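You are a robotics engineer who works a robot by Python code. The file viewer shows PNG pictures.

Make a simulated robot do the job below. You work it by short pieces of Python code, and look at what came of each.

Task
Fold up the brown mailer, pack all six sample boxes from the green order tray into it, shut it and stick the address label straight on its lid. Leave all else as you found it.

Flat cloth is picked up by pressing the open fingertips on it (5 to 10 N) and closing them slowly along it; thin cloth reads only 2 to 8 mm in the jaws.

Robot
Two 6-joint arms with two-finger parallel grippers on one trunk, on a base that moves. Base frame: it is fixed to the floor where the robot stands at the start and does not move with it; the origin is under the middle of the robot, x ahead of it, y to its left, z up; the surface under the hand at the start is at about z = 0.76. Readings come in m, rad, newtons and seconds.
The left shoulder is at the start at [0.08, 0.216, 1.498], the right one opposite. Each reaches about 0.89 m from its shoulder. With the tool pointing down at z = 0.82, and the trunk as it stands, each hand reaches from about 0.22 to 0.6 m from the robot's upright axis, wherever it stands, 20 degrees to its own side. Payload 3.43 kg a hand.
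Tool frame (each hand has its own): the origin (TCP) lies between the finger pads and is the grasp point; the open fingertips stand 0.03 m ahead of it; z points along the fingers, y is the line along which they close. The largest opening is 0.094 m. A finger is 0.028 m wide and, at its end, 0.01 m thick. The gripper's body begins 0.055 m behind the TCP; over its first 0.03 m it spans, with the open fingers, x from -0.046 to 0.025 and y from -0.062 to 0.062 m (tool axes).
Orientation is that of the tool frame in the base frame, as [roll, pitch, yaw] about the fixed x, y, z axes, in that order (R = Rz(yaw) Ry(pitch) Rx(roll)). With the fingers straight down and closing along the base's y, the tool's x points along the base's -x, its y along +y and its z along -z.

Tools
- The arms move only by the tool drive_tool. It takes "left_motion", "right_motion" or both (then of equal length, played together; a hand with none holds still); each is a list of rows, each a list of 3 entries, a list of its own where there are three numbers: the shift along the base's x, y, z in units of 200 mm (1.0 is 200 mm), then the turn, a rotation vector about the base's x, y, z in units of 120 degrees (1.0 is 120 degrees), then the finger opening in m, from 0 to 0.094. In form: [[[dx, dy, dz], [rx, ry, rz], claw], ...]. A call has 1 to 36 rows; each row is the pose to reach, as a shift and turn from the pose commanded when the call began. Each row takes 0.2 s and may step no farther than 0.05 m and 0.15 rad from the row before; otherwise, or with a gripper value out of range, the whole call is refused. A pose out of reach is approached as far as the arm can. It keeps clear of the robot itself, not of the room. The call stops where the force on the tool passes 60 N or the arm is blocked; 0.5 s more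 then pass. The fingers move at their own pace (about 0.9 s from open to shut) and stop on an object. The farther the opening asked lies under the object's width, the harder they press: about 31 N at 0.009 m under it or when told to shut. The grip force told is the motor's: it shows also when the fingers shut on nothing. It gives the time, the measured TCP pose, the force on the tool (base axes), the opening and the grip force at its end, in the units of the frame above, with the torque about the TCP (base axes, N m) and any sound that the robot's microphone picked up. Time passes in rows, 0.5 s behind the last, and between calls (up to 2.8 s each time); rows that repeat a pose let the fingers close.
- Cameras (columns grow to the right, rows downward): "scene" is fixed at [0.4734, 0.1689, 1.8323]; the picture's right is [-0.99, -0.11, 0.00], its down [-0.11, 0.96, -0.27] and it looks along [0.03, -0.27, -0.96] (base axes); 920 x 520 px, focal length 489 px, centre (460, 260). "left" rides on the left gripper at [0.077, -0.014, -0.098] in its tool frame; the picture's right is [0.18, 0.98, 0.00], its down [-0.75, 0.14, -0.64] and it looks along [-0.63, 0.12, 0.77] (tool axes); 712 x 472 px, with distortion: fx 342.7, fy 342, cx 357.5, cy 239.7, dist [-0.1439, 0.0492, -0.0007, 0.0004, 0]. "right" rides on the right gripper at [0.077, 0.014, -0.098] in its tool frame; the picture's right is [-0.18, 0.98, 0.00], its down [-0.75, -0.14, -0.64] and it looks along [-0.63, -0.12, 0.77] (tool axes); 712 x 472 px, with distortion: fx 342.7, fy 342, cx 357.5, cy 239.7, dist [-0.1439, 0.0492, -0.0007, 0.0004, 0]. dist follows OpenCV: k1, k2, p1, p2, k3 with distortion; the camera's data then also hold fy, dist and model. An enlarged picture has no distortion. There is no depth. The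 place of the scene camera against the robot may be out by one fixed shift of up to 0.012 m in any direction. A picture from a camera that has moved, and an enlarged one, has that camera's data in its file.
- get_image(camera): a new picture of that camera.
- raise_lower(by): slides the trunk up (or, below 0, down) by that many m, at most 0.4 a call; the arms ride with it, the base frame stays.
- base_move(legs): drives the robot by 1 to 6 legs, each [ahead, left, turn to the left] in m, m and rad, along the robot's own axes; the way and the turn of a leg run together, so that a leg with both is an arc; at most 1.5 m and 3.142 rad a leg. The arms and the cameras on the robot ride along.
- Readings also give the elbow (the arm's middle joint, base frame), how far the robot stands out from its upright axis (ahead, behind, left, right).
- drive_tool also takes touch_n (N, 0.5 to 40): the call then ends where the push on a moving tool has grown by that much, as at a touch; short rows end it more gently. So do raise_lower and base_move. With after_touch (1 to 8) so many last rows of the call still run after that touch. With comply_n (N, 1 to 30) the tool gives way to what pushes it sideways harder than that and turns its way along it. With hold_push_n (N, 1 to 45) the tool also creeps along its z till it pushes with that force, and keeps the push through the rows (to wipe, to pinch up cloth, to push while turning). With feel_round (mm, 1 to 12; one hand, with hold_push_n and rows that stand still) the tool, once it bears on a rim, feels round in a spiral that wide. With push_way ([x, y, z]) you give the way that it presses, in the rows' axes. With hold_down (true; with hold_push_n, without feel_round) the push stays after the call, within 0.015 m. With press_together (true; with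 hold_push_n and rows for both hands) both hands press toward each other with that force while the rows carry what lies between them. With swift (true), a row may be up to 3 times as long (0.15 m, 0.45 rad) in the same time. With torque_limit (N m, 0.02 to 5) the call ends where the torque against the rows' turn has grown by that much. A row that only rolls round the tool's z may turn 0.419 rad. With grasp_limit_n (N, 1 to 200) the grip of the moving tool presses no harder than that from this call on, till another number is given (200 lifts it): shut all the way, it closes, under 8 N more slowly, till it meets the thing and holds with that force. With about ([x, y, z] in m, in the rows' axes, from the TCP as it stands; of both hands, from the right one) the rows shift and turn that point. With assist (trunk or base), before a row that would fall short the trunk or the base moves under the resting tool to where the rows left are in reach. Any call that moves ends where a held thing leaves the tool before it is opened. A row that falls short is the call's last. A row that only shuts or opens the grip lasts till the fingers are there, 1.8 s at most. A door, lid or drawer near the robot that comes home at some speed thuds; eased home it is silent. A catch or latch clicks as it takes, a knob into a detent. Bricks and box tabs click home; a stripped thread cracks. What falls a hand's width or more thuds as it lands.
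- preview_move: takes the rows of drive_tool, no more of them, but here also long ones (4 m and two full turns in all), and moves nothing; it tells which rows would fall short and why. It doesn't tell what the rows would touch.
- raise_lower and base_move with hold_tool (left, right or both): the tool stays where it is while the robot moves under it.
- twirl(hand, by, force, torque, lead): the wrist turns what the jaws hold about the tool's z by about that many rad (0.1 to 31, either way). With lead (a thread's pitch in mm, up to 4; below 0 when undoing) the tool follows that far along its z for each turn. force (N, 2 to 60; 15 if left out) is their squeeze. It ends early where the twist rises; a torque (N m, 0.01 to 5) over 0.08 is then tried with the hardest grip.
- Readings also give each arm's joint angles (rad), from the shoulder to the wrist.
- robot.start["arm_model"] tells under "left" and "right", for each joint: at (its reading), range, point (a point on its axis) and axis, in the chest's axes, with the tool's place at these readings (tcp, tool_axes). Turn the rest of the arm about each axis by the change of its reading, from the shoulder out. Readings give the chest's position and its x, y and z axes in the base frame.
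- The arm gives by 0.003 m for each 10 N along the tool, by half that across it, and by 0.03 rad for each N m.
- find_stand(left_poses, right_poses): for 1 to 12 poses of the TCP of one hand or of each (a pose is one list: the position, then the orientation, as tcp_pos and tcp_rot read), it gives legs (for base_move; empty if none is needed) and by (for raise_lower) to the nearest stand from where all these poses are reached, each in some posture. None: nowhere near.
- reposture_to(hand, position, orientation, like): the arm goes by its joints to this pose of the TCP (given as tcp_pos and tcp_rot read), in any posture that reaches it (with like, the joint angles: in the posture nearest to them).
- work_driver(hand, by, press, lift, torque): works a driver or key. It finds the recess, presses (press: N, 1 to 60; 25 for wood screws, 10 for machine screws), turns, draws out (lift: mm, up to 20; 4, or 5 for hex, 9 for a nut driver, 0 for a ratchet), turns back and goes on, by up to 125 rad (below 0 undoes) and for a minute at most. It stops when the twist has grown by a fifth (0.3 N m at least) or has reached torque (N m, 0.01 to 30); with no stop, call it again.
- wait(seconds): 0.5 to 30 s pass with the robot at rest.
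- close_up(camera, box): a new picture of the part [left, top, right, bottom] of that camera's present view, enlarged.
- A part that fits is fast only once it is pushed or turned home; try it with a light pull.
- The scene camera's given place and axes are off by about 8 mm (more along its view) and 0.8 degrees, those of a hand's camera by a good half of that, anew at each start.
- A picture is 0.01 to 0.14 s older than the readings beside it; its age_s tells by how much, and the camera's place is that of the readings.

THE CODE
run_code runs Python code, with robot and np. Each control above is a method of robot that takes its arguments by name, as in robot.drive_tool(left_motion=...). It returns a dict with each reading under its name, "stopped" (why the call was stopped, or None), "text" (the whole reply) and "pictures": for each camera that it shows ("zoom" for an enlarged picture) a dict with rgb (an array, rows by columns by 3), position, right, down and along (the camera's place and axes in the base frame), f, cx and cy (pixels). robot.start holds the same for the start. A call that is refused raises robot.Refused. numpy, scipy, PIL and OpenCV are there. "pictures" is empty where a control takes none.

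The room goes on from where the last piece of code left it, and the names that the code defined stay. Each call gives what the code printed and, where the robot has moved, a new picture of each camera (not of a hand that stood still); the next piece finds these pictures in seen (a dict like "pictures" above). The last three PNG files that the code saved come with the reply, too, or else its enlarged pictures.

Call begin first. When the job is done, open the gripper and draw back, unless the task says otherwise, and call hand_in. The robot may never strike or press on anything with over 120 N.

Request:
begin()

```text
The code runs in /workdir/runs/start0.
time: 0.0
left_tcp_pos: [0.5303, 0.3419, 1.06]
left_tcp_rot: [3.141, -0.002, 3.141]
left_force: [-0.5, 0.3, 0.1]
left_ft_torque: [-0.03, 0.02, 0.03]
left_gripper_width: 0.0941
left_grasp_force: 0.1
left_joint angles: [0.272, 0.36, 0.0, 1.627, 0.0, -1.986, -0.272]
left_elbow: [0.2334, 0.2615, 1.1703]
right_tcp_pos: [0.5102, -0.1495, 0.946]
right_tcp_rot: [-3.141, 0.0, 3.141]
right_force: [0.1, -0.2, 0.1]
right_ft_torque: [-0.01, -0.02, 0.02]
right_gripper_width: 0.094
right_grasp_force: 0.1
right_joint angles: [-0.15, 0.218, 0.0, 1.463, 0.0, -1.681, 0.15]
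right_elbow: [0.1916, -0.1973, 1.149]
trunk travel left (down, up): [-0.829, 0.011]
robot x, y, heading: [-0.0011, 0.005, -0.005]
stands out: [0.579, 0.332, 0.403, 0.304]
chest position: [0.0002, -0.0007, 1.498]
chest axes: [[1.0, 0.0, -0.0002], [0.0, 1.0, 0.0], [0.0002, 0.0, 1.0]]
at 0 s; pictures: scene, right, left
```

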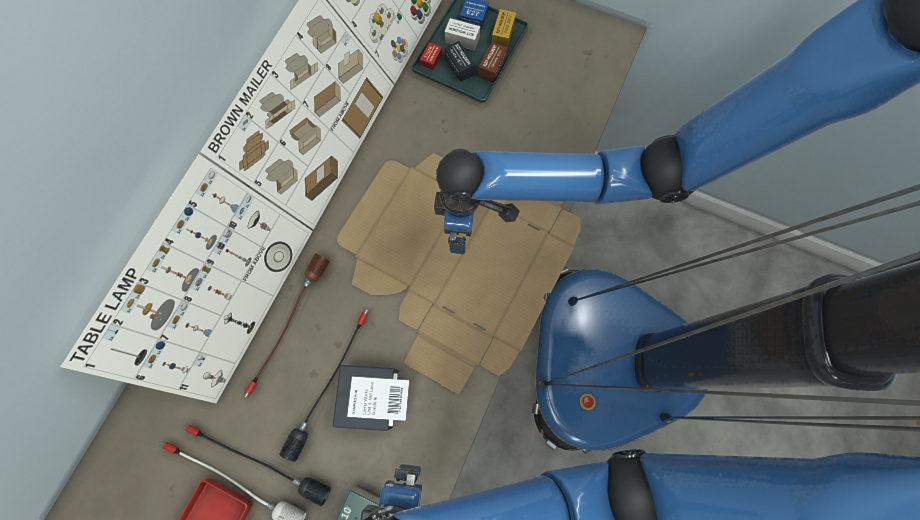

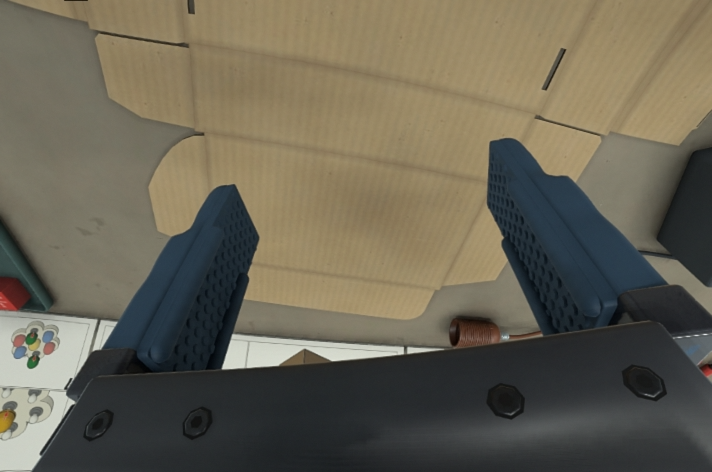

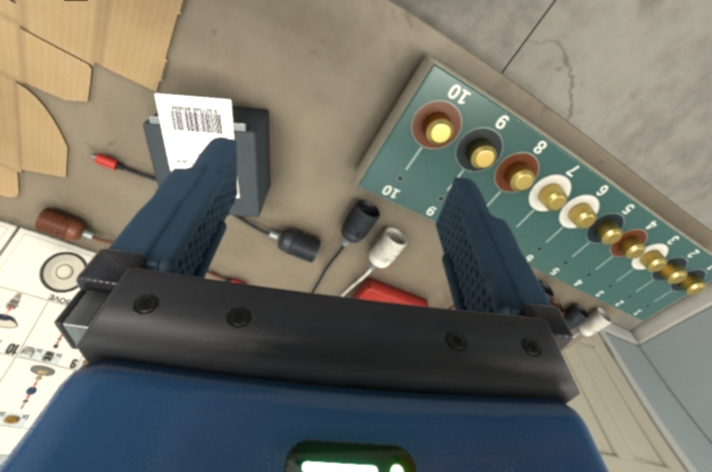

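```python
from PIL import Image
import cv2, json
print(robot.start.keys())
print(json.dumps(robot.start['arm_model'],default=str))
def save(a,n):
    Image.fromarray(np.asarray(a).astype(np.uint8)).save(n)
r=robot.close_up(camera='scene',box=[195,0,405,230])
print(r['text'])
z=r['pictures']['zoom']; print({k:v for k,v in z.items() if k!='rgb'}, z['rgb'].shape)
save(z['rgb'],'a.png')
r=robot.close_up(camera='scene',box=[320,130,600,410]); save(r['pictures']['zoom']['rgb'],'b.png')
r=robot.close_up(camera='scene',box=[400,0,540,110]); save(r['pictures']['zoom']['rgb'],'c.png')
```

```text
dict_keys(['stopped', 'text', 'time', 'left_tcp_pos', 'left_tcp_rot', 'left_force', 'left_ft_torque', 'left_gripper_width', 'left_grasp_force', 'left_joint angles', 'left_elbow', 'right_tcp_pos', 'right_tcp_rot', 'right_force', 'right_ft_torque', 'right_gripper_width', 'right_grasp_force', 'right_joint angles', 'right_elbow', 'trunk travel left (down, up)', 'robot x, y, heading', 'stands out', 'chest position', 'chest axes', 'pictures', 'arm_model'])
{"left": {"at": [0.27245, 0.35936, 0.0, 1.62682, 0.0, -1.98636, -0.27227], "range": [[-1.8675, 1.8675], [-1.15192, 2.16421], [0.0, 0.0], [0.03491, 2.56563], [-2.86234, 2.86234], [-2.00713, 2.00713], [-3.00197, 3.00197]], "point": [[0.0796, 0.2156, 0.1021], [0.0796, 0.2156, 0.0002], [0.1165, 0.2259, -0.1015], [0.2359, 0.2592, -0.326], [0.3398, 0.2882, -0.3188], [0.5301, 0.3414, -0.2316], [0.5301, 0.3414, -0.3016]], "axis": [[-0.0002, 0.0, 1.0], [0.269, -0.9631, 0.0], [0.0, 0.0, 0.0], [0.269, -0.9631, 0.0], [-0.8811, -0.2461, -0.4039], [0.2691, -0.9631, 0.0], [-0.0002, -0.0001, 1.0]], "slides": [false, false, false, false, false, false, false], "tcp": [0.5301, 0.3414, -0.4366], "tool_axes": [[-1.0, -0.0001, -0.0002], [-0.0001, 1.0, 0.0001], [0.0002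, 0.0001, -1.0]]}, "right": {"at": [-0.1501, 0.21817, 0.0, 1.46328, 0.0, -1.68128, 0.1501], "range": [[-1.8675, 1.8675], [-1.15192, 2.16421], [0.0, 0.0], [0.03491, 2.56563], [-2.86234, 2.86234], [-2.00713, 2.00713], [-3.00197, 3.00197]], "point": [[0.0796, -0.2157, 0.1021], [0.0796, -0.2157, 0.0002], [0.1029, -0.2122, -0.1059], [0.193, -0.1985, -0.3456], [0.2969, -0.1828, -0.3711], [0.5091, -0.1507, -0.3473], [0.5091, -0.1507, -0.4173]], "axis": [[0.0002, 0.0, -1.0], [0.1496, -0.9887, 0.0], [0.0, 0.0, 0.0], [0.1496, -0.9887, 0.0], [0.9827, 0.1487, 0.1106], [0.1496, -0.9887, 0.0001], [0.0003, 0.0, -1.0]], "slides": [false, false, false, false, false, false, false], "tcp": [0.5092, -0.1507, -0.5523], "tool_axes": [[-1.0, 0.0, -0.0003], [0.0, 1.0, 0.0], [0.0003, 0.0, -1.0]]}}
2.26 times; it has an f, cx and cy of its own
{'position': array([0.4734, 0.1689, 1.8323]), 'right': array([-0.9937, -0.1122,  0.    ]), 'down': array([-0.108 ,  0.9566, -0.2707]), 'along': array([ 0.0304, -0.269 , -0.9627]), 'f': 1105.2, 'cx': 821.7, 'cy': 587.8, 'age_s': 0.097} (520, 920, 3)
at 0 s; pictures: a.png, b.png, c.png
```

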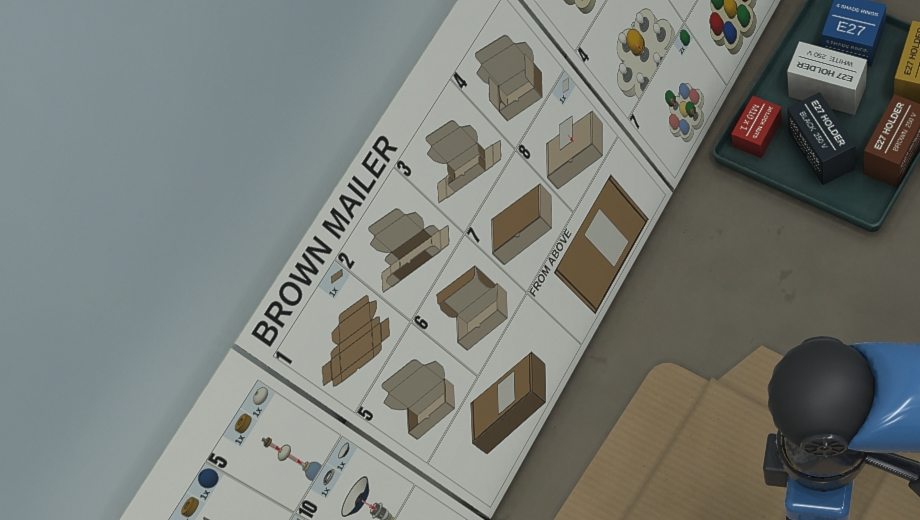

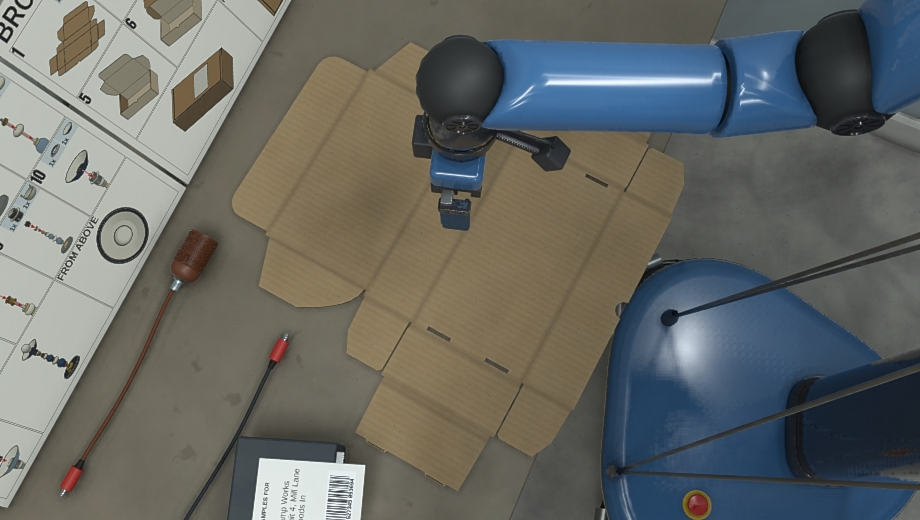

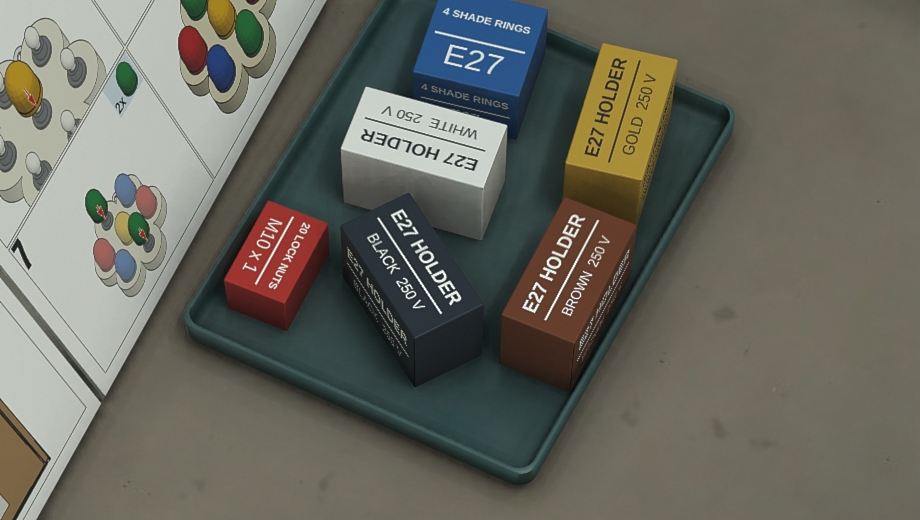

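```python
def zoom(cam,box):
    return robot.close_up(camera=cam,box=box)['pictures']['zoom']
def rot_im(a,ang):
    return np.array(Image.fromarray(a).rotate(ang,expand=True,resample=Image.BICUBIC))
z=zoom('scene',[225,90,335,205]);save(rot_im(z['rgb'][:,150:770],-57),'a.png')
z=zoom('scene',[270,10,385,125]);save(rot_im(z['rgb'][:,150:770],-57),'b.png')
z=zoom('scene',[320,350,430,440]);save(z['rgb'],'c.png')
```

```text
at 0 s; pictures: a.png, b.png, c.png
```

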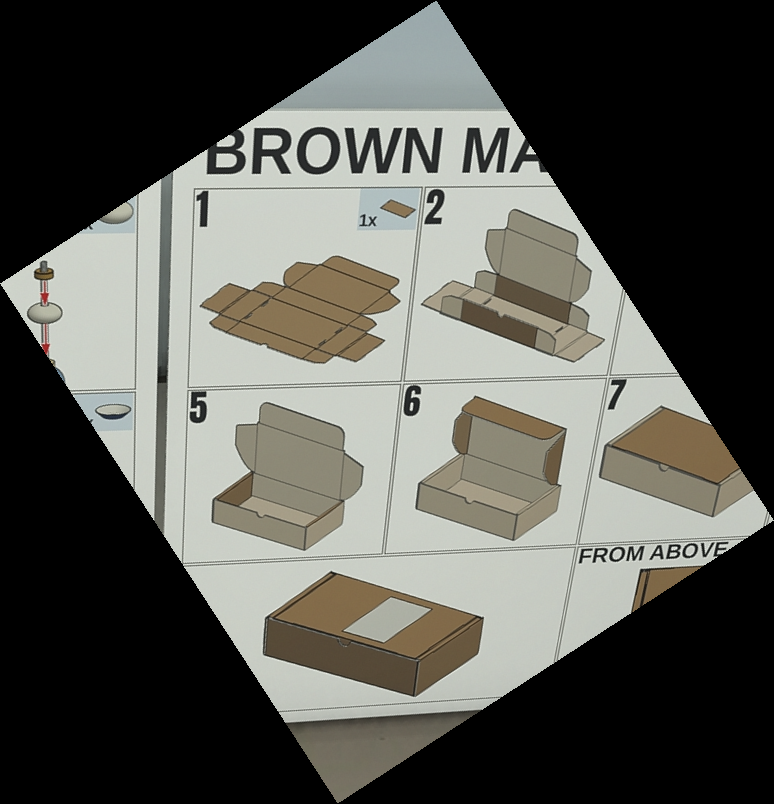

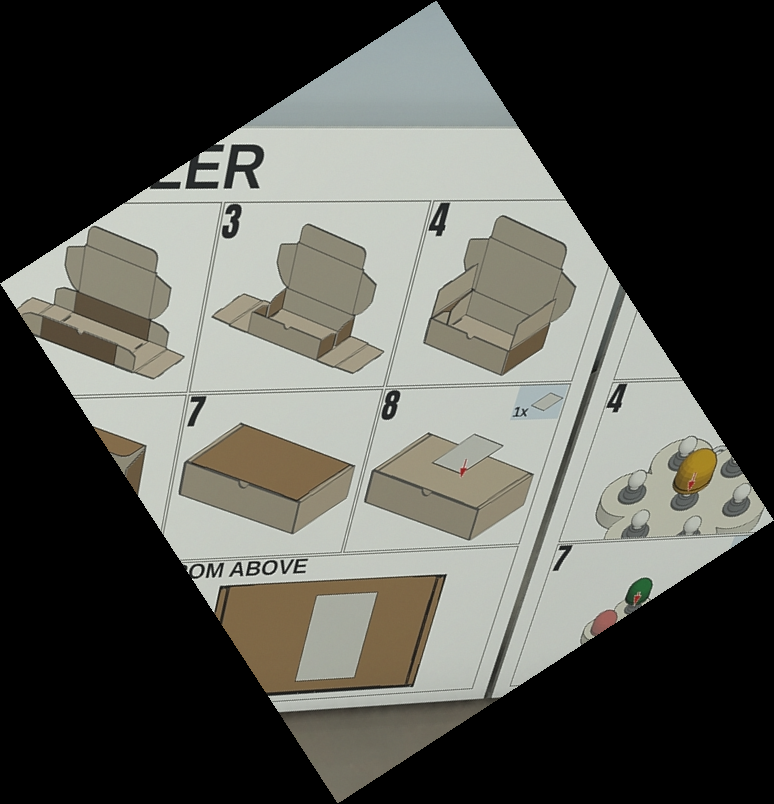

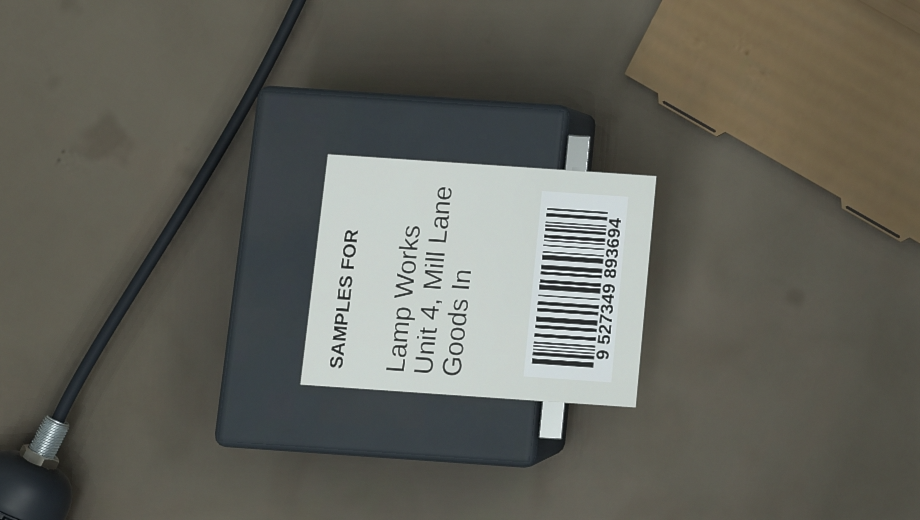

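```python
from scipy.spatial.transform import Rotation as Rot
np.set_printoptions(precision=4,suppress=True,linewidth=150)
def ray(c,u,v):
    if 'dist' in c and c['dist'] is not None:
        K=np.array([[c['f'],0,c['cx']],[0,c.get('fy',c['f']),c['cy']],[0,0,1]])
        p=cv2.undistortPointsIter(np.array([[[u,v]]],float),K,np.array(c['dist'],float),None,None,(3,50,1e-9))[0,0]
        x,y=p
    else:
        x=(u-c['cx'])/c['f'];y=(v-c['cy'])/c['f']
    d=x*np.array(c['right'])+y*np.array(c['down'])+np.array(c['along'])
    return np.array(c['position']),d/np.linalg.norm(d)
def bp(c,u,v,z):
    o,d=ray(c,u,v); return o+d*(z-o[2])/d[2]
def proj(c,P):
    P=np.atleast_2d(P)-np.array(c['position'])
    X=np.stack([P@np.array(c['right']),P@np.array(c['down']),P@np.array(c['along'])],1)
    x=X[:,0]/X[:,2];y=X[:,1]/X[:,2]
    if 'dist' in c and c['dist'] is not None:
        k1,k2,p1,p2,k3=c['dist'];r2=x*x+y*y
        rad=1+k1*r2+k2*r2*r2+k3*r2**3
        x,y=x*rad+2*p1*x*y+p2*(r2+2*x*x),y*rad+p1*(r2+2*y*y)+2*p2*x*y
    uv=np.stack([x*c['f']+c['cx'],y*c.get('fy',c['f'])+c['cy']],1)
    uv[X[:,2]<0.01]=-1e4
    return uv
def tri(obs):
    A=np.zeros((3,3));b=np.zeros(3)
    for c,u,v in obs:
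        o,d=ray(c,u,v);M=np.eye(3)-np.outer(d,d);A+=M;b+=M@o
    p=np.linalg.solve(A,b)
    return p,[float(np.linalg.norm(np.cross(p-ray(*o)[0],ray(*o)[1]))) for o in obs]
S0=robot.start['pictures']['scene']
print({k:v for k,v in robot.start['pictures']['right'].items() if k!='rgb'})
for n,(u,v) in dict(edge1=(648,25),edge2=(449,499),edge3=(607,129),fl1=(498,376),fl2=(579,221),slot1=(440,310),slot2=(480,329),slot3=(534,226),tray=(484,100),label=(378,398),sheetbot=(312,228),sheetbot2=(217,403),sheetbot3=(395,83)).items():
    print(n,bp(S0,u,v,0.76))
```

```text
{'position': array([ 0.4324, -0.1372,  1.0437]), 'right': array([0.184 , 0.9829, 0.0005]), 'down': array([ 0.7544, -0.1415,  0.6409]), 'along': array([ 0.6301, -0.1175, -0.7676]), 'f': 342.7, 'cx': 357.5, 'cy': 239.7, 'fy': 342.0, 'dist': array([-0.1439,  0.0492, -0.0007,  0.0004,  0.    ]), 'model': 'radial', 'age_s': 0.079}
edge1 [ 0.0872 -0.8255  0.76  ]
edge2 [0.4734 0.366  0.76  ]
edge3 [ 0.1849 -0.5046  0.76  ]
fl1 [0.3977 0.116  0.76  ]
fl2 [ 0.2422 -0.2557  0.76  ]
slot1 [ 0.5384 -0.0114  0.76  ]
slot2 [0.4461 0.0205 0.76  ]
slot3 [ 0.3456 -0.2316  0.76  ]
tray [ 0.4942 -0.552   0.76  ]
label [0.6453 0.1894 0.76  ]
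sheetbot [ 0.8573 -0.1689  0.76  ]
sheetbot2 [0.9806 0.2375 0.76  ]
sheetbot3 [ 0.7235 -0.5758  0.76  ]
at 0 s; pictures: none, as the robot has not moved
```

```python
ST={'r':robot.start}
def upd(r):
    if 'left_tcp_pos' in r: ST['r']=r
    return r
def rpy2R(a): return Rot.from_euler('xyz',a).as_matrix()
def R2rpy(R): return Rot.from_matrix(R).as_euler('xyz')
def pose(h):
    r=ST['r'];return np.array(r[h+'_tcp_pos']),rpy2R(r[h+'_tcp_rot'])
GR={'left':0.094,'right':0.094}
CMD={h:pose(h) for h in GR}
def brief(r):
    s='t=%.1f stopped=%s'%(r['time'],r['stopped'])
    for h in ('left','right'):
        s+='\n %s p=%s rpy=%s F=%s w=%.4f gf=%.1f'%(h[0],np.array(r[h+'_tcp_pos']),np.array(r[h+'_tcp_rot']),np.array(r[h+'_force']),r[h+'_gripper_width'],r[h+'_grasp_force'])
    print(s)
def interp(p0,R0,p1,R1,n):
    rv=Rot.from_matrix(R1@R0.T).as_rotvec()
    return [(p0+(p1-p0)*k/n,Rot.from_rotvec(rv*k/n).as_matrix()@R0) for k in range(1,n+1)]
def nsteps(p0,R0,p1,R1,v=0.04,w=0.13):
    return max(1,int(np.ceil(np.linalg.norm(p1-p0)/v)),int(np.ceil(Rot.from_matrix(R1@R0.T).magnitude()/w)))
def mkrows(p0,R0,poses,g):
    rows=[]
    for k,(p,R) in enumerate(poses):
        gg=g[k] if hasattr(g,'__len__') else g
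        rows.append([((p-p0)/0.2).tolist(),(Rot.from_matrix(R@R0.T).as_rotvec()/np.radians(120)).tolist(),float(gg)])
    return rows
p0,R0=pose('right')
p1=np.array([0.30,-0.50,1.06])
rows=mkrows(p0,R0,interp(p0,R0,p0+[0,0,0.1],R0,3)+interp(p0+[0,0,0.1],R0,p1,R0,12),0.094)
print(robot.preview_move(right_motion=rows)['text'])
r=upd(robot.drive_tool(right_motion=rows));print(r['text']);print(r.keys())
```

```text
right hand would fall short: row 5, 6, 7, 8, 9, 10, 11, 12, 13, 14, 15 (row 5: joint 5 at its end (1 is at the shoulder); short by 0.012 m and 0.0 rad; no clear posture reaches the last pose from here; it does with the base 0.0 m ahead and 0.1 to the left; it does with the tool turned by [-0.262, 0.0, 0.0] rad about the base axes; with assist the robot looks for a place from which the rows are in reach)
time: 1.6
left_tcp_pos: [0.5305, 0.3419, 1.0597]
left_tcp_rot: [3.141, -0.002, 3.141]
left_force: [0.4, -0.5, 1.1]
left_ft_torque: [0.02, 0.0, -0.03]
left_gripper_width: 0.0941
left_grasp_force: 0.0
left_joint angles: [0.272, 0.36, 0.0, 1.625, 0.0, -1.984, -0.272]
left_elbow: [0.2334, 0.2615, 1.1703]
right_tcp_pos: [0.4819, -0.1984, 1.0451]
right_tcp_rot: [3.14, 0.002, 3.141]
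right_force: [0.0, -0.2, -0.3]
right_ft_torque: [0.01, 0.01, -0.03]
right_gripper_width: 0.094
right_grasp_force: 0.0
right_joint angles: [-0.04, 0.175, 0.0, 1.843, 0.002, -2.014, 0.04]
right_elbow: [0.179, -0.2094, 1.1479]
right hand out of reach, approached as far as the arm can: row 5 (row 5: joint 5 at its end (1 is at the shoulder); short by 0.012 m and 0.0 rad)
right joints allow a turn about the tool's z of: [2.967, -2.967]
trunk travel left (down, up): [-0.829, 0.011]
robot x, y, heading: [-0.0012, 0.0049, -0.005]
stands out: [0.579, 0.332, 0.404, 0.304]
chest position: [0.0001, -0.0007, 1.498]
chest axes: [[1.0, 0.0, -0.0002], [0.0, 1.0, -0.0001], [0.0002, 0.0001, 1.0]]
dict_keys(['stopped', 'text', 'time', 'left_tcp_pos', 'left_tcp_rot', 'left_force', 'left_ft_torque', 'left_gripper_width', 'left_grasp_force', 'left_joint angles', 'left_elbow', 'right_tcp_pos', 'right_tcp_rot', 'right_force', 'right_ft_torque', 'right_gripper_width', 'right_grasp_force', 'right_joint angles', 'right_elbow', 'right hand out of reach, approached as far as the arm can', "right joints allow a turn about the tool's z of", 'trunk travel left (down, up)', 'robot x, y, heading', 'stands out', 'chest position', 'chest axes', 'pictures'])
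at 2 s; pictures: scene, right
```

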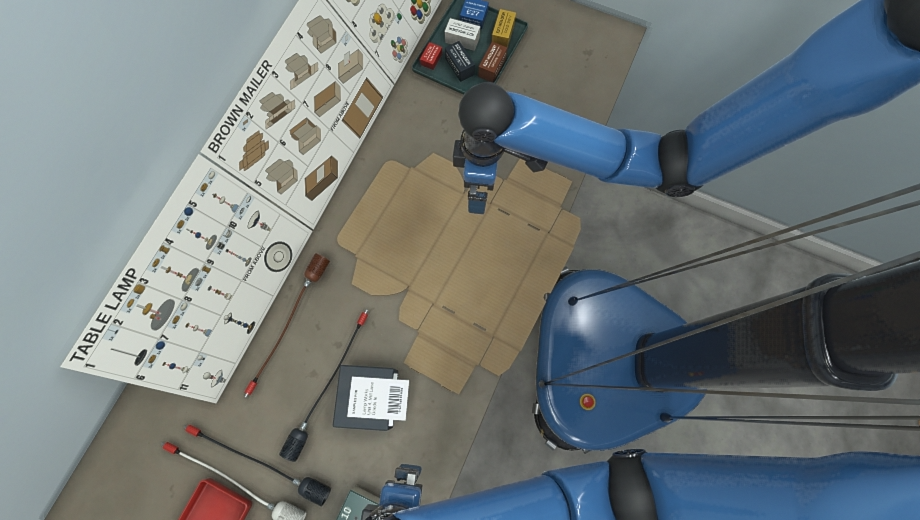

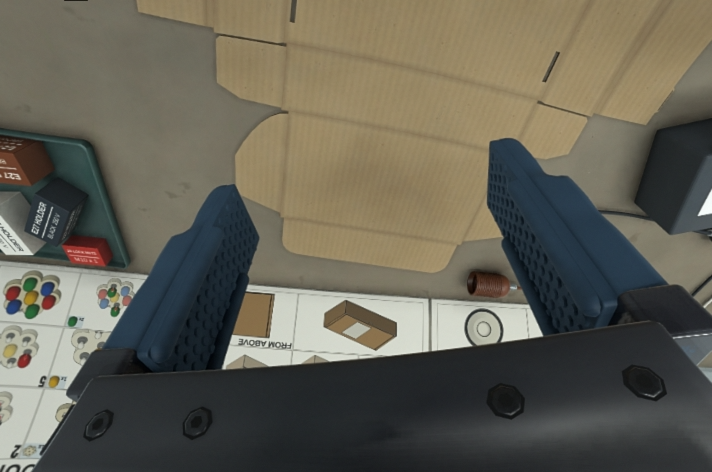

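```python
from scipy.optimize import least_squares
AM=robot.start['arm_model']
def rodr(a,t):
    K=np.array([[0,-a[2],a[1]],[a[2],0,-a[0]],[-a[1],a[0],0]])
    return np.eye(3)+np.sin(t)*K+(1-np.cos(t))*K@K
AMn={h:dict(at=np.array(AM[h]['at']),pt=np.array(AM[h]['point']),ax=np.array([np.array(a)/max(1e-9,np.linalg.norm(a)) for a in AM[h]['axis']]),tcp=np.array(AM[h]['tcp']),R=Rot.from_matrix(np.array(AM[h]['tool_axes']).T).as_matrix(),rng=np.array(AM[h]['range'])) for h in AM}
def chest():
    r=ST['r'];return np.array(r['chest position']),np.array(r['chest axes']).T
def fk(h,q,ch=None,full=False):
    m=AMn[h];R=np.eye(3);t=np.zeros(3);pts=[];axs=[]
    for i in range(7):
        pts.append(R@m['pt'][i]+t);axs.append(R@m['ax'][i])
        if i==2: continue
        Ri=rodr(m['ax'][i],q[i]-m['at'][i]);ti=m['pt'][i]-Ri@m['pt'][i]
        t=R@ti+t;R=R@Ri
    cp,cR=ch if ch is not None else chest()
    p=cR@(R@m['tcp']+t)+cp;Ro=cR@R@m['R']
    if full: return p,Ro,np.array(pts)@cR.T+cp,np.array(axs)@cR.T
    return p,Ro
IDX=[0,1,3,4,5,6]
def ik(h,p,R,q0=None,ch=None,it=60,lim=True):
    q=np.array(q0 if q0 is not None else ST['r'][h+'_joint angles'],float);rng=AMn[h]['rng']
    for k in range(it):
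        pp,RR,pts,axs=fk(h,q,ch,True)
        e=np.r_[p-pp,0.25*Rot.from_matrix(R@RR.T).as_rotvec()]
        if np.linalg.norm(e)<2e-5: break
        J=np.stack([np.r_[np.cross(axs[i],pp-pts[i]),0.25*axs[i]] for i in IDX],1)
        dq=np.linalg.solve(J.T@J+1e-5*np.eye(6),J.T@e)
        m=np.abs(dq).max()
        if m>0.3: dq*=0.3/m
        q[IDX]+=dq
        if lim: q=np.clip(q,rng[:,0],rng[:,1])
    return q,np.linalg.norm(e)
def margin(h,q):
    rng=AMn[h]['rng'];return np.minimum(q-rng[:,0],rng[:,1]-q)[IDX].min()
for h in GR:
    p,R=fk(h,ST['r'][h+'_joint angles']);print(p,pose(h)[0],Rot.from_matrix(R@pose(h)[1].T).magnitude())
p0,R0=pose('right')
Rz=lambda a:rodr(np.array([0,0,1.]),a)
for p1 in ([0.3,-0.6,1.0],[0.25,-0.62,0.98],[0.2,-0.62,0.98]):
    print(ik('right',np.array(p1),Rz(-0.31)@R0))
```

```text
[0.5307 0.3406 1.061 ] [0.5305 0.3419 1.0597] 0.003190125791866926
[ 0.4821 -0.1999  1.0467] [ 0.4819 -0.1984  1.0451] 0.0023489668985110803
(array([ 1.0509,  0.2519,  0.    ,  1.5874,  0.0027, -1.8389, -0.7396]), np.float64(9.92664180314304e-07))
(array([ 1.173 ,  0.2331,  0.    ,  1.5504,  0.0027, -1.7835, -0.8618]), np.float64(1.4893276951815357e-05))
(array([ 1.2826,  0.1862,  0.    ,  1.6139,  0.0027, -1.8002, -0.9714]), np.float64(2.115735758617228e-07))
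at 2 s; pictures: none, as the robot has not moved
```

```python
def path_poses(p0,R0,wps,v=0.04,w=0.13):
    out=[];p,R=p0,R0
    for p1,R1 in wps:
        p1=np.array(p1,float);R1=R if R1 is None else R1
        out+=interp(p,R,p1,R1,nsteps(p,R,p1,R1,v,w));p,R=p1,R1
    return out
def check(h,poses):
    q=np.array(ST['r'][h+'_joint angles']);worst=9;bad=[]
    for k,(p,R) in enumerate(poses):
        q2,e=ik(h,p,R,q)
        if e>1e-3 or np.abs(q2-q).max()>0.9: bad.append((k,round(e,4),q2.round(2).tolist()))
        q=q2;worst=min(worst,margin(h,q))
    return bad,worst,q
def go(h,wps,g=None,v=0.04,w=0.13,quiet=False,force=False,**kw):
    if g is not None: GR[h]=g
    p0,R0=pose(h)
    poses=path_poses(p0,R0,wps,v,w)
    bad,worst,q=check(h,poses)
    if bad and not force:
        raise RuntimeError('IK problem %s of %d'%(bad[:3],len(poses)))
    while poses:
        part,poses=poses[:36],poses[36:]
        r=upd(robot.drive_tool(**{h+'_motion':mkrows(p0,R0,part,GR[h])},**kw))
        ex=[l for l in r['text'].split('\n') if any(s in l for s in ('reach','sound','heard','stop','click','touch','thud'))]
        if ex: print('  >>',ex)
        if r['stopped']: break
        p0,R0=part[-1]
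    if not quiet: brief(r)
    return r
p0,R0=pose('right')
RD=np.diag([-1.,1,-1])
r=go('right',[([0.45,-0.3,1.0],RD),([0.24,-0.55,0.97],Rz(-0.6)@RD)])
S=r['pictures']['scene']
```

```text
t=4.6 stopped=None
 l p=[0.5302 0.342  1.06  ] rpy=[ 3.141 -0.002  3.141] F=[-0.6  0.5 -0.1] w=0.0941 gf=0.1
 r p=[ 0.2386 -0.5522  0.9724] rpy=[3.138 0.003 2.545] F=[ 0.  -0.4 -0.2] w=0.0940 gf=0.1
Traceback (most recent call last):
  File "code6", line 34, in <module>
    S=r['pictures']['scene']
      ~~~~~~~~~~~~~^^^^^^^^^
KeyError: 'scene'
at 5 s; pictures: scene, right
```

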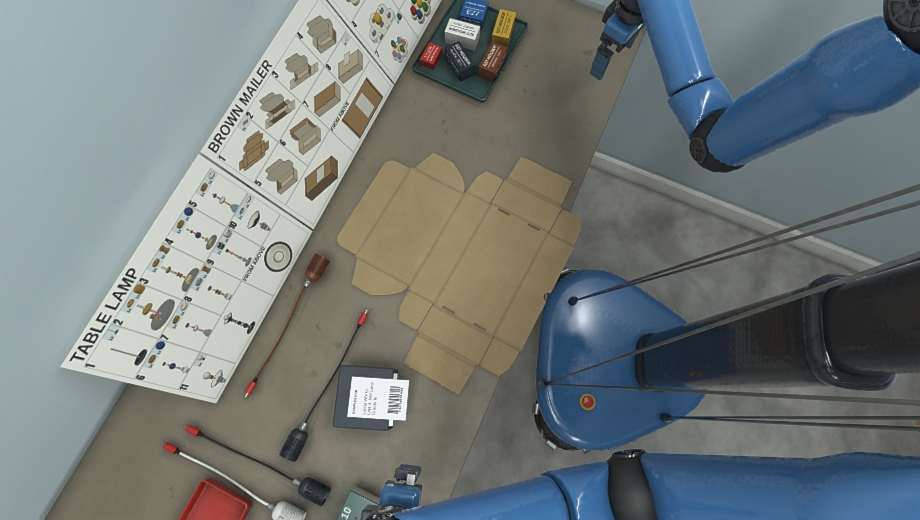

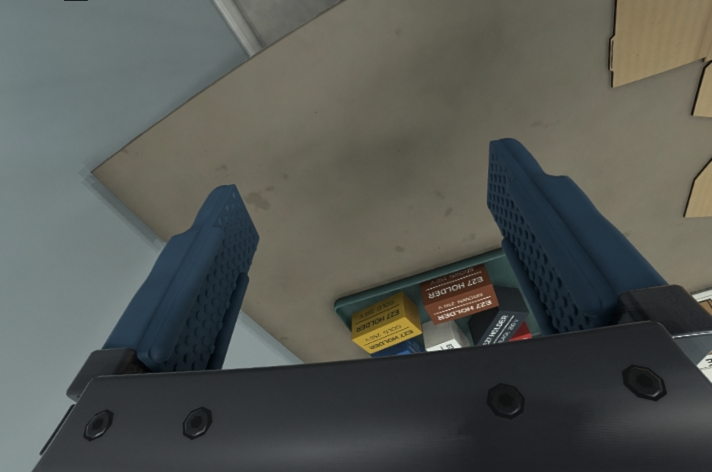

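```python
from PIL import ImageDraw
TH=np.radians(-18.5)
EU=np.array([np.cos(TH),np.sin(TH),0]);EV=np.array([-np.sin(TH),np.cos(TH),0]);EZ=np.array([0,0,1.])
def ortho(c,org,eu,ev,ur,vr,z,res=0.0005,grid=0.02,name=None):
    # picture: u up, v to the left
    us=np.arange(ur[1],ur[0],-res);vs=np.arange(vr[1],vr[0],-res)
    U,V=np.meshgrid(us,vs,indexing='ij')
    P=np.array([org[0],org[1],z])+U[...,None]*eu+V[...,None]*ev
    uv=proj(c,P.reshape(-1,3)).reshape(U.shape+(2,)).astype(np.float32)
    im=cv2.remap(np.ascontiguousarray(c['rgb']),uv[...,0]-0.5,uv[...,1]-0.5,cv2.INTER_CUBIC)
    I=Image.fromarray(im)
    if grid:
        d=ImageDraw.Draw(I,'RGBA')
        for u in np.arange(np.ceil(ur[0]/grid)*grid,ur[1],grid):
            y=(ur[1]-u)/res;d.line([(0,y),(I.size[0],y)],fill=(0,255,255,50));d.text((2,y),'%d'%round(u*1000),fill=(255,255,0,255))
        for v in np.arange(np.ceil(vr[0]/grid)*grid,vr[1],grid):
            x=(vr[1]-v)/res;d.line([(x,0),(x,I.size[1])],fill=(0,255,255,50));d.text((x+1,2),'%d'%round(v*1000),fill=(255,255,0,255))
    if name: I.save(name)
    return np.array(I)
z=zoom('scene',[320,135,600,405]);ZB=z
ortho(z,[0,0],EU,EV,(0.28,0.82),(-0.26,0.34),0.762,res=0.0005,name='a.png')
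S=robot.get_image(camera='scene')['pictures']['scene']
ortho(S,[0,0],EU,EV,(0.2,1.05),(-0.8,0.8),0.76,res=0.0012,grid=0.05,name='b.png');
```

```text
at 5 s; pictures: a.png, b.png
```

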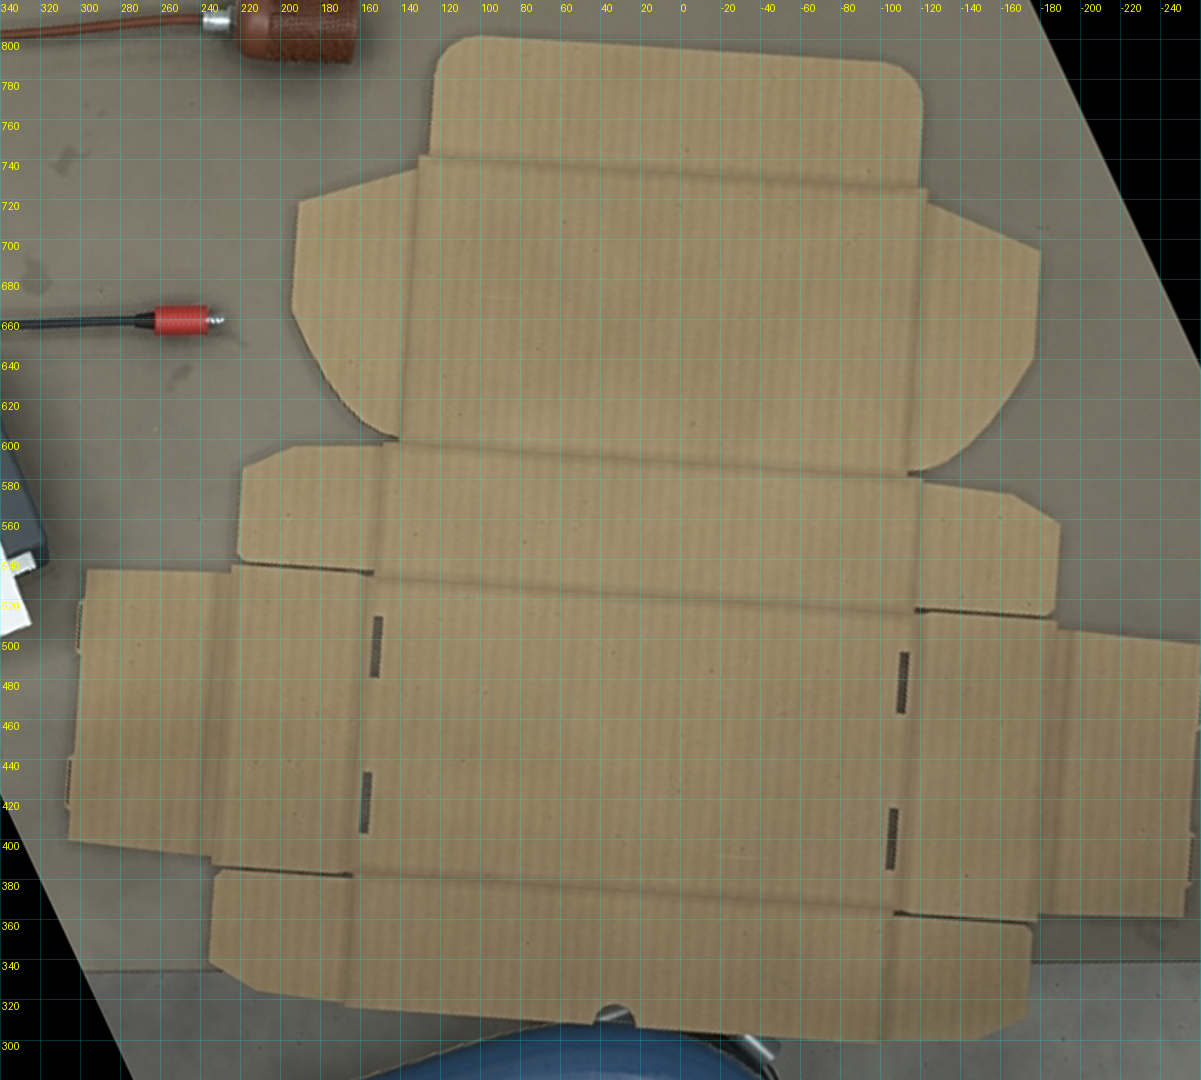

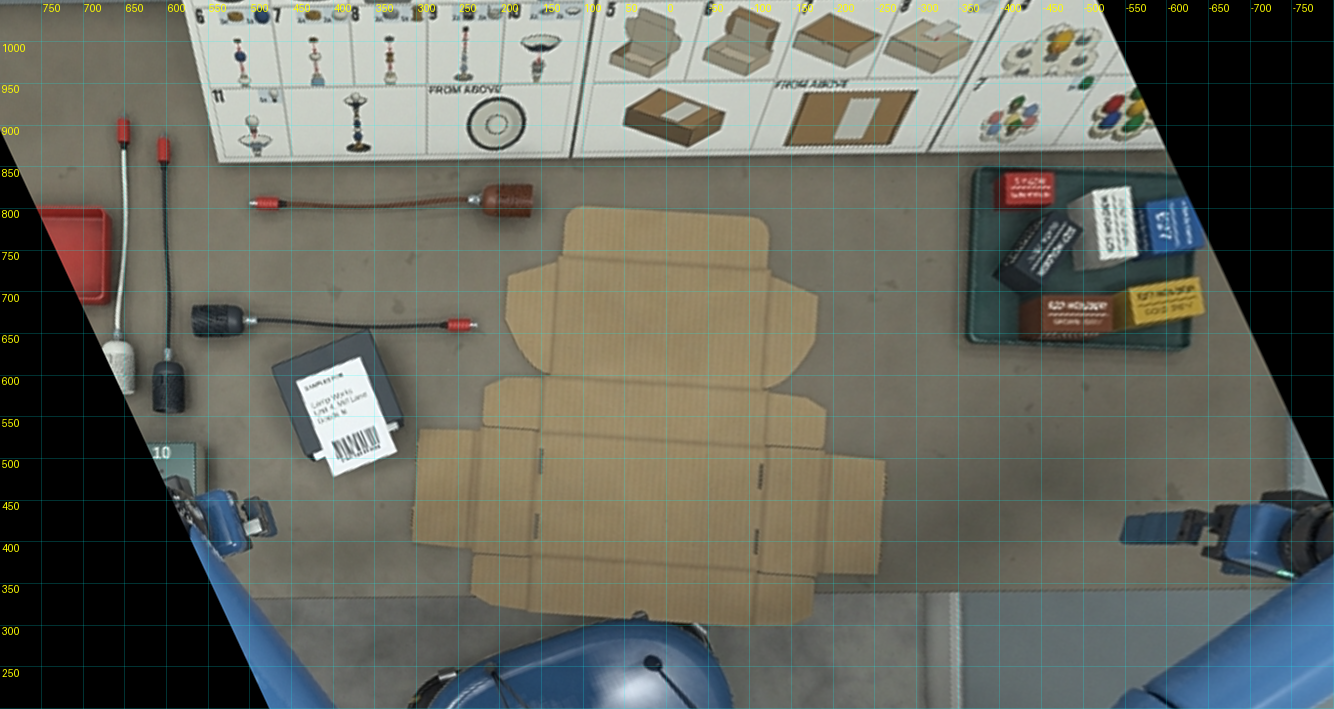

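```python
z=zoom('right',[560,0,712,110]);save(z['rgb'],'a.png')
z=zoom('left',[0,0,220,200]);save(z['rgb'],'b.png')
z=zoom('scene',[395,300,520,400]);save(z['rgb'],'c.png')
```

```text
at 5 s; pictures: a.png, b.png, c.png
```

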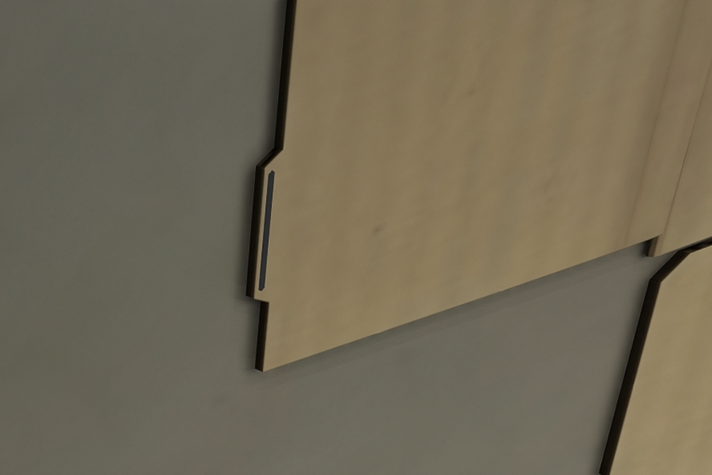

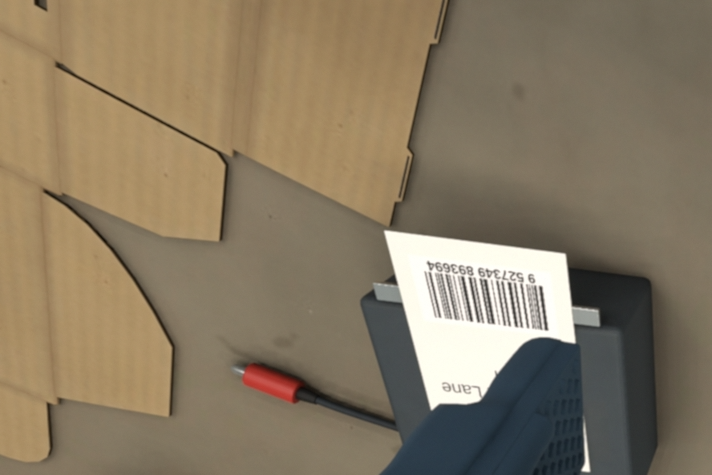

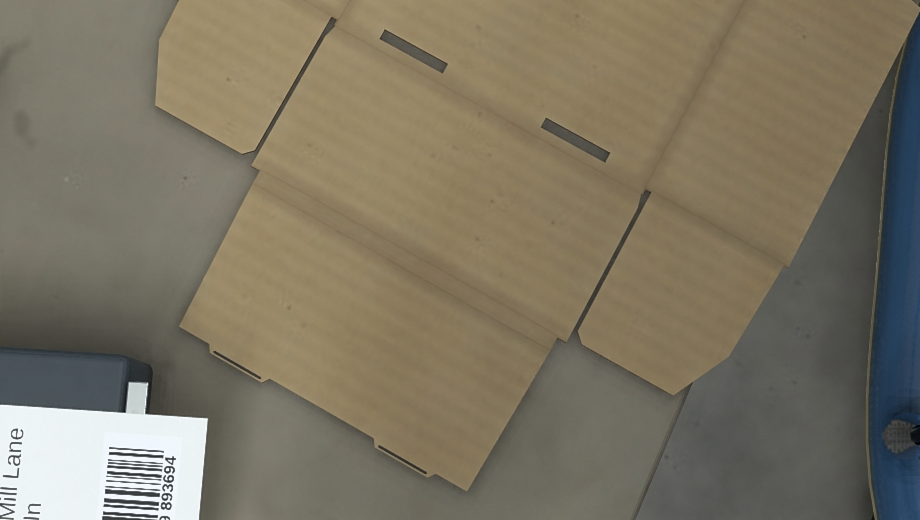

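```python
r=go('right',[([0.46,-0.25,1.0],RD)],quiet=True)
r=upd(robot.base_move(legs=[[-0.06,0,0],[0,0,TH+0.005],[0,-0.08,0]]));print(r['text'])
```

```text
time: 10.3
left_tcp_pos: [0.5244, 0.0812, 1.0624]
left_tcp_rot: [3.138, -0.001, 2.828]
left_force: [0.8, -0.1, 0.2]
left_ft_torque: [0.03, 0.01, -0.01]
left_gripper_width: 0.0941
left_grasp_force: 0.0
left_joint angles: [0.272, 0.36, 0.0, 1.627, 0.0, -1.986, -0.272]
left_elbow: [0.2211, 0.0977, 1.1706]
right_tcp_pos: [0.2757, -0.4594, 0.9944]
right_tcp_rot: [-3.14, 0.003, 2.82]
right_force: [-0.1, 0.5, 0.5]
right_ft_torque: [0.0, 0.0, -0.01]
right_gripper_width: 0.094
right_grasp_force: 0.1
right_joint angles: [0.086, 0.084, 0.0, 1.796, -0.005, -1.876, -0.08]
right_elbow: [-0.0138, -0.3301, 1.1394]
trunk travel left (down, up): [-0.829, 0.011]
robot x, y, heading: [-0.0844, -0.0797, -0.313]
stands out: [0.579, 0.401, 0.4, 0.383]
chest position: [-0.0868, -0.0811, 1.4983]
chest axes: [[0.9513, -0.3083, -0.0006], [0.3083, 0.9513, 0.0034], [-0.0005, -0.0034, 1.0]]
at 10 s; pictures: scene, right, left
```

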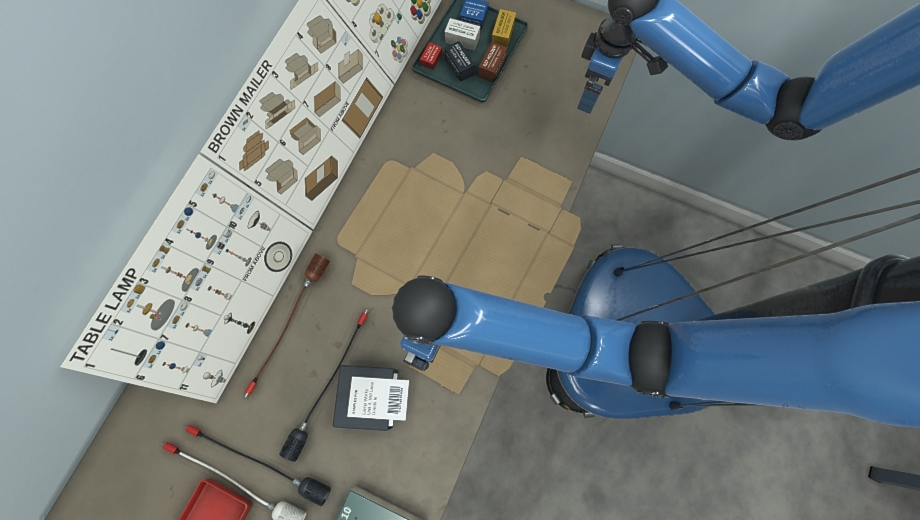

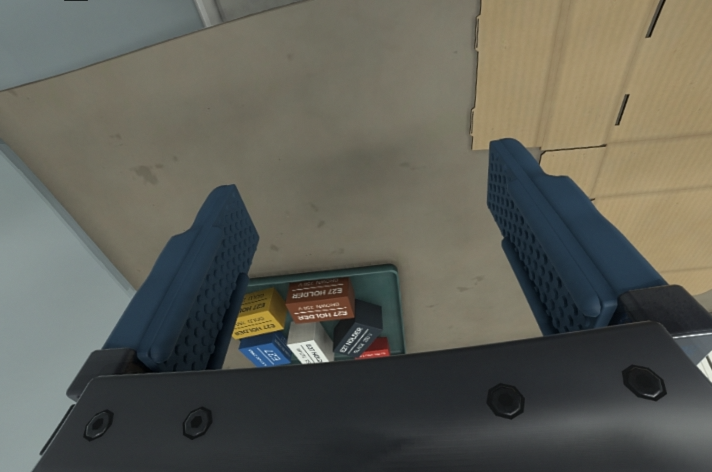

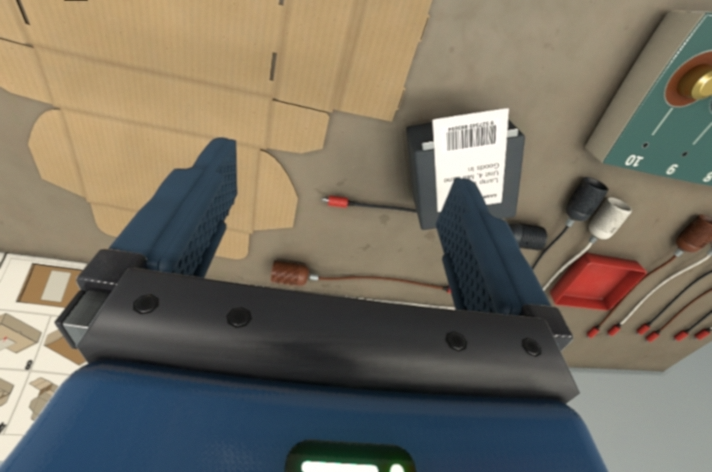

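```python
Rx=lambda a:rodr(np.array([1.,0,0]),a);Ry=lambda a:rodr(np.array([0,1.,0]),a)
RT=Rz(TH);D=np.radians
def W(u,v,z): return u*EU+v*EV+z*EZ
def T(p): return RT.T@np.array(p)
def RW(yaw=0,fwd=0,side=0):
    # tool down, yawed about vertical; then tilted so that the fingers point ahead (+u) by fwd and to the left (+v) by side (deg)
    return RT@Rx(D(side))@Ry(-D(fwd))@Rz(D(yaw))@RD
def snap(h):
    r=robot.get_image(camera=h);c=dict(r['pictures'][h]);c['hand']=h
    if h!='scene': c['tp'],c['tR']=pose(h)
    return c
def rest(t=0.5):
    return upd(robot.wait(seconds=t))
r=rest();brief(r);print(r['chest axes'],r['chest position'])
go('left',[(W(0.42,0.33,1.0),RW())],quiet=True)
VR=[]
for (u,v,z,yaw,f,s) in [(0.47,-0.10,0.96,0,0,0),(0.49,0.02,1.0,0,0,0),(0.46,-0.06,0.90,50,0,0),(0.44,0.0,0.97,95,0,0),(0.42,-0.16,0.92,-50,0,0),(0.42,-0.14,0.95,-90,0,15),(0.45,-0.05,0.95,0,-15,0),(0.38,-0.05,0.92,0,25,0)]:
    try:
        go('right',[(W(u,v,z),RW(yaw,f,s))],quiet=True);rest();VR.append(snap('right'))
    except RuntimeError as e: print(u,v,z,e)
def sheet(cs,name,n=3,sc=0.6):
    ims=[cv2.resize(c['rgb'] if isinstance(c,dict) else c,None,fx=sc,fy=sc,interpolation=cv2.INTER_AREA) for c in cs]
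    H=max(i.shape[0] for i in ims);Wd=max(i.shape[1] for i in ims)
    ims=[np.pad(i,((0,H-i.shape[0]),(0,Wd-i.shape[1]),(0,0))) for i in ims]
    while len(ims)%n: ims.append(np.zeros_like(ims[0]))
    save(np.vstack([np.hstack(ims[i:i+n]) for i in range(0,len(ims),n)]),name)
sheet(VR,'a.png')
```

```text
t=10.9 stopped=None
 l p=[0.5241 0.0842 1.0621] rpy=[3.14  0.003 2.83 ] F=[ 0.1  0.  -0.7] w=0.0941 gf=0.1
 r p=[ 0.2759 -0.4576  0.9957] rpy=[-3.139  0.003  2.82 ] F=[ 0.7  0.3 -0.7] w=0.0940 gf=0.1
[[0.9513, -0.3082, -0.0002], [0.3082, 0.9513, 0.0014], [-0.0002, -0.0014, 1.0]] [-0.0852, -0.0778, 1.4981]
at 35 s; pictures: scene, right, left, a.png
```

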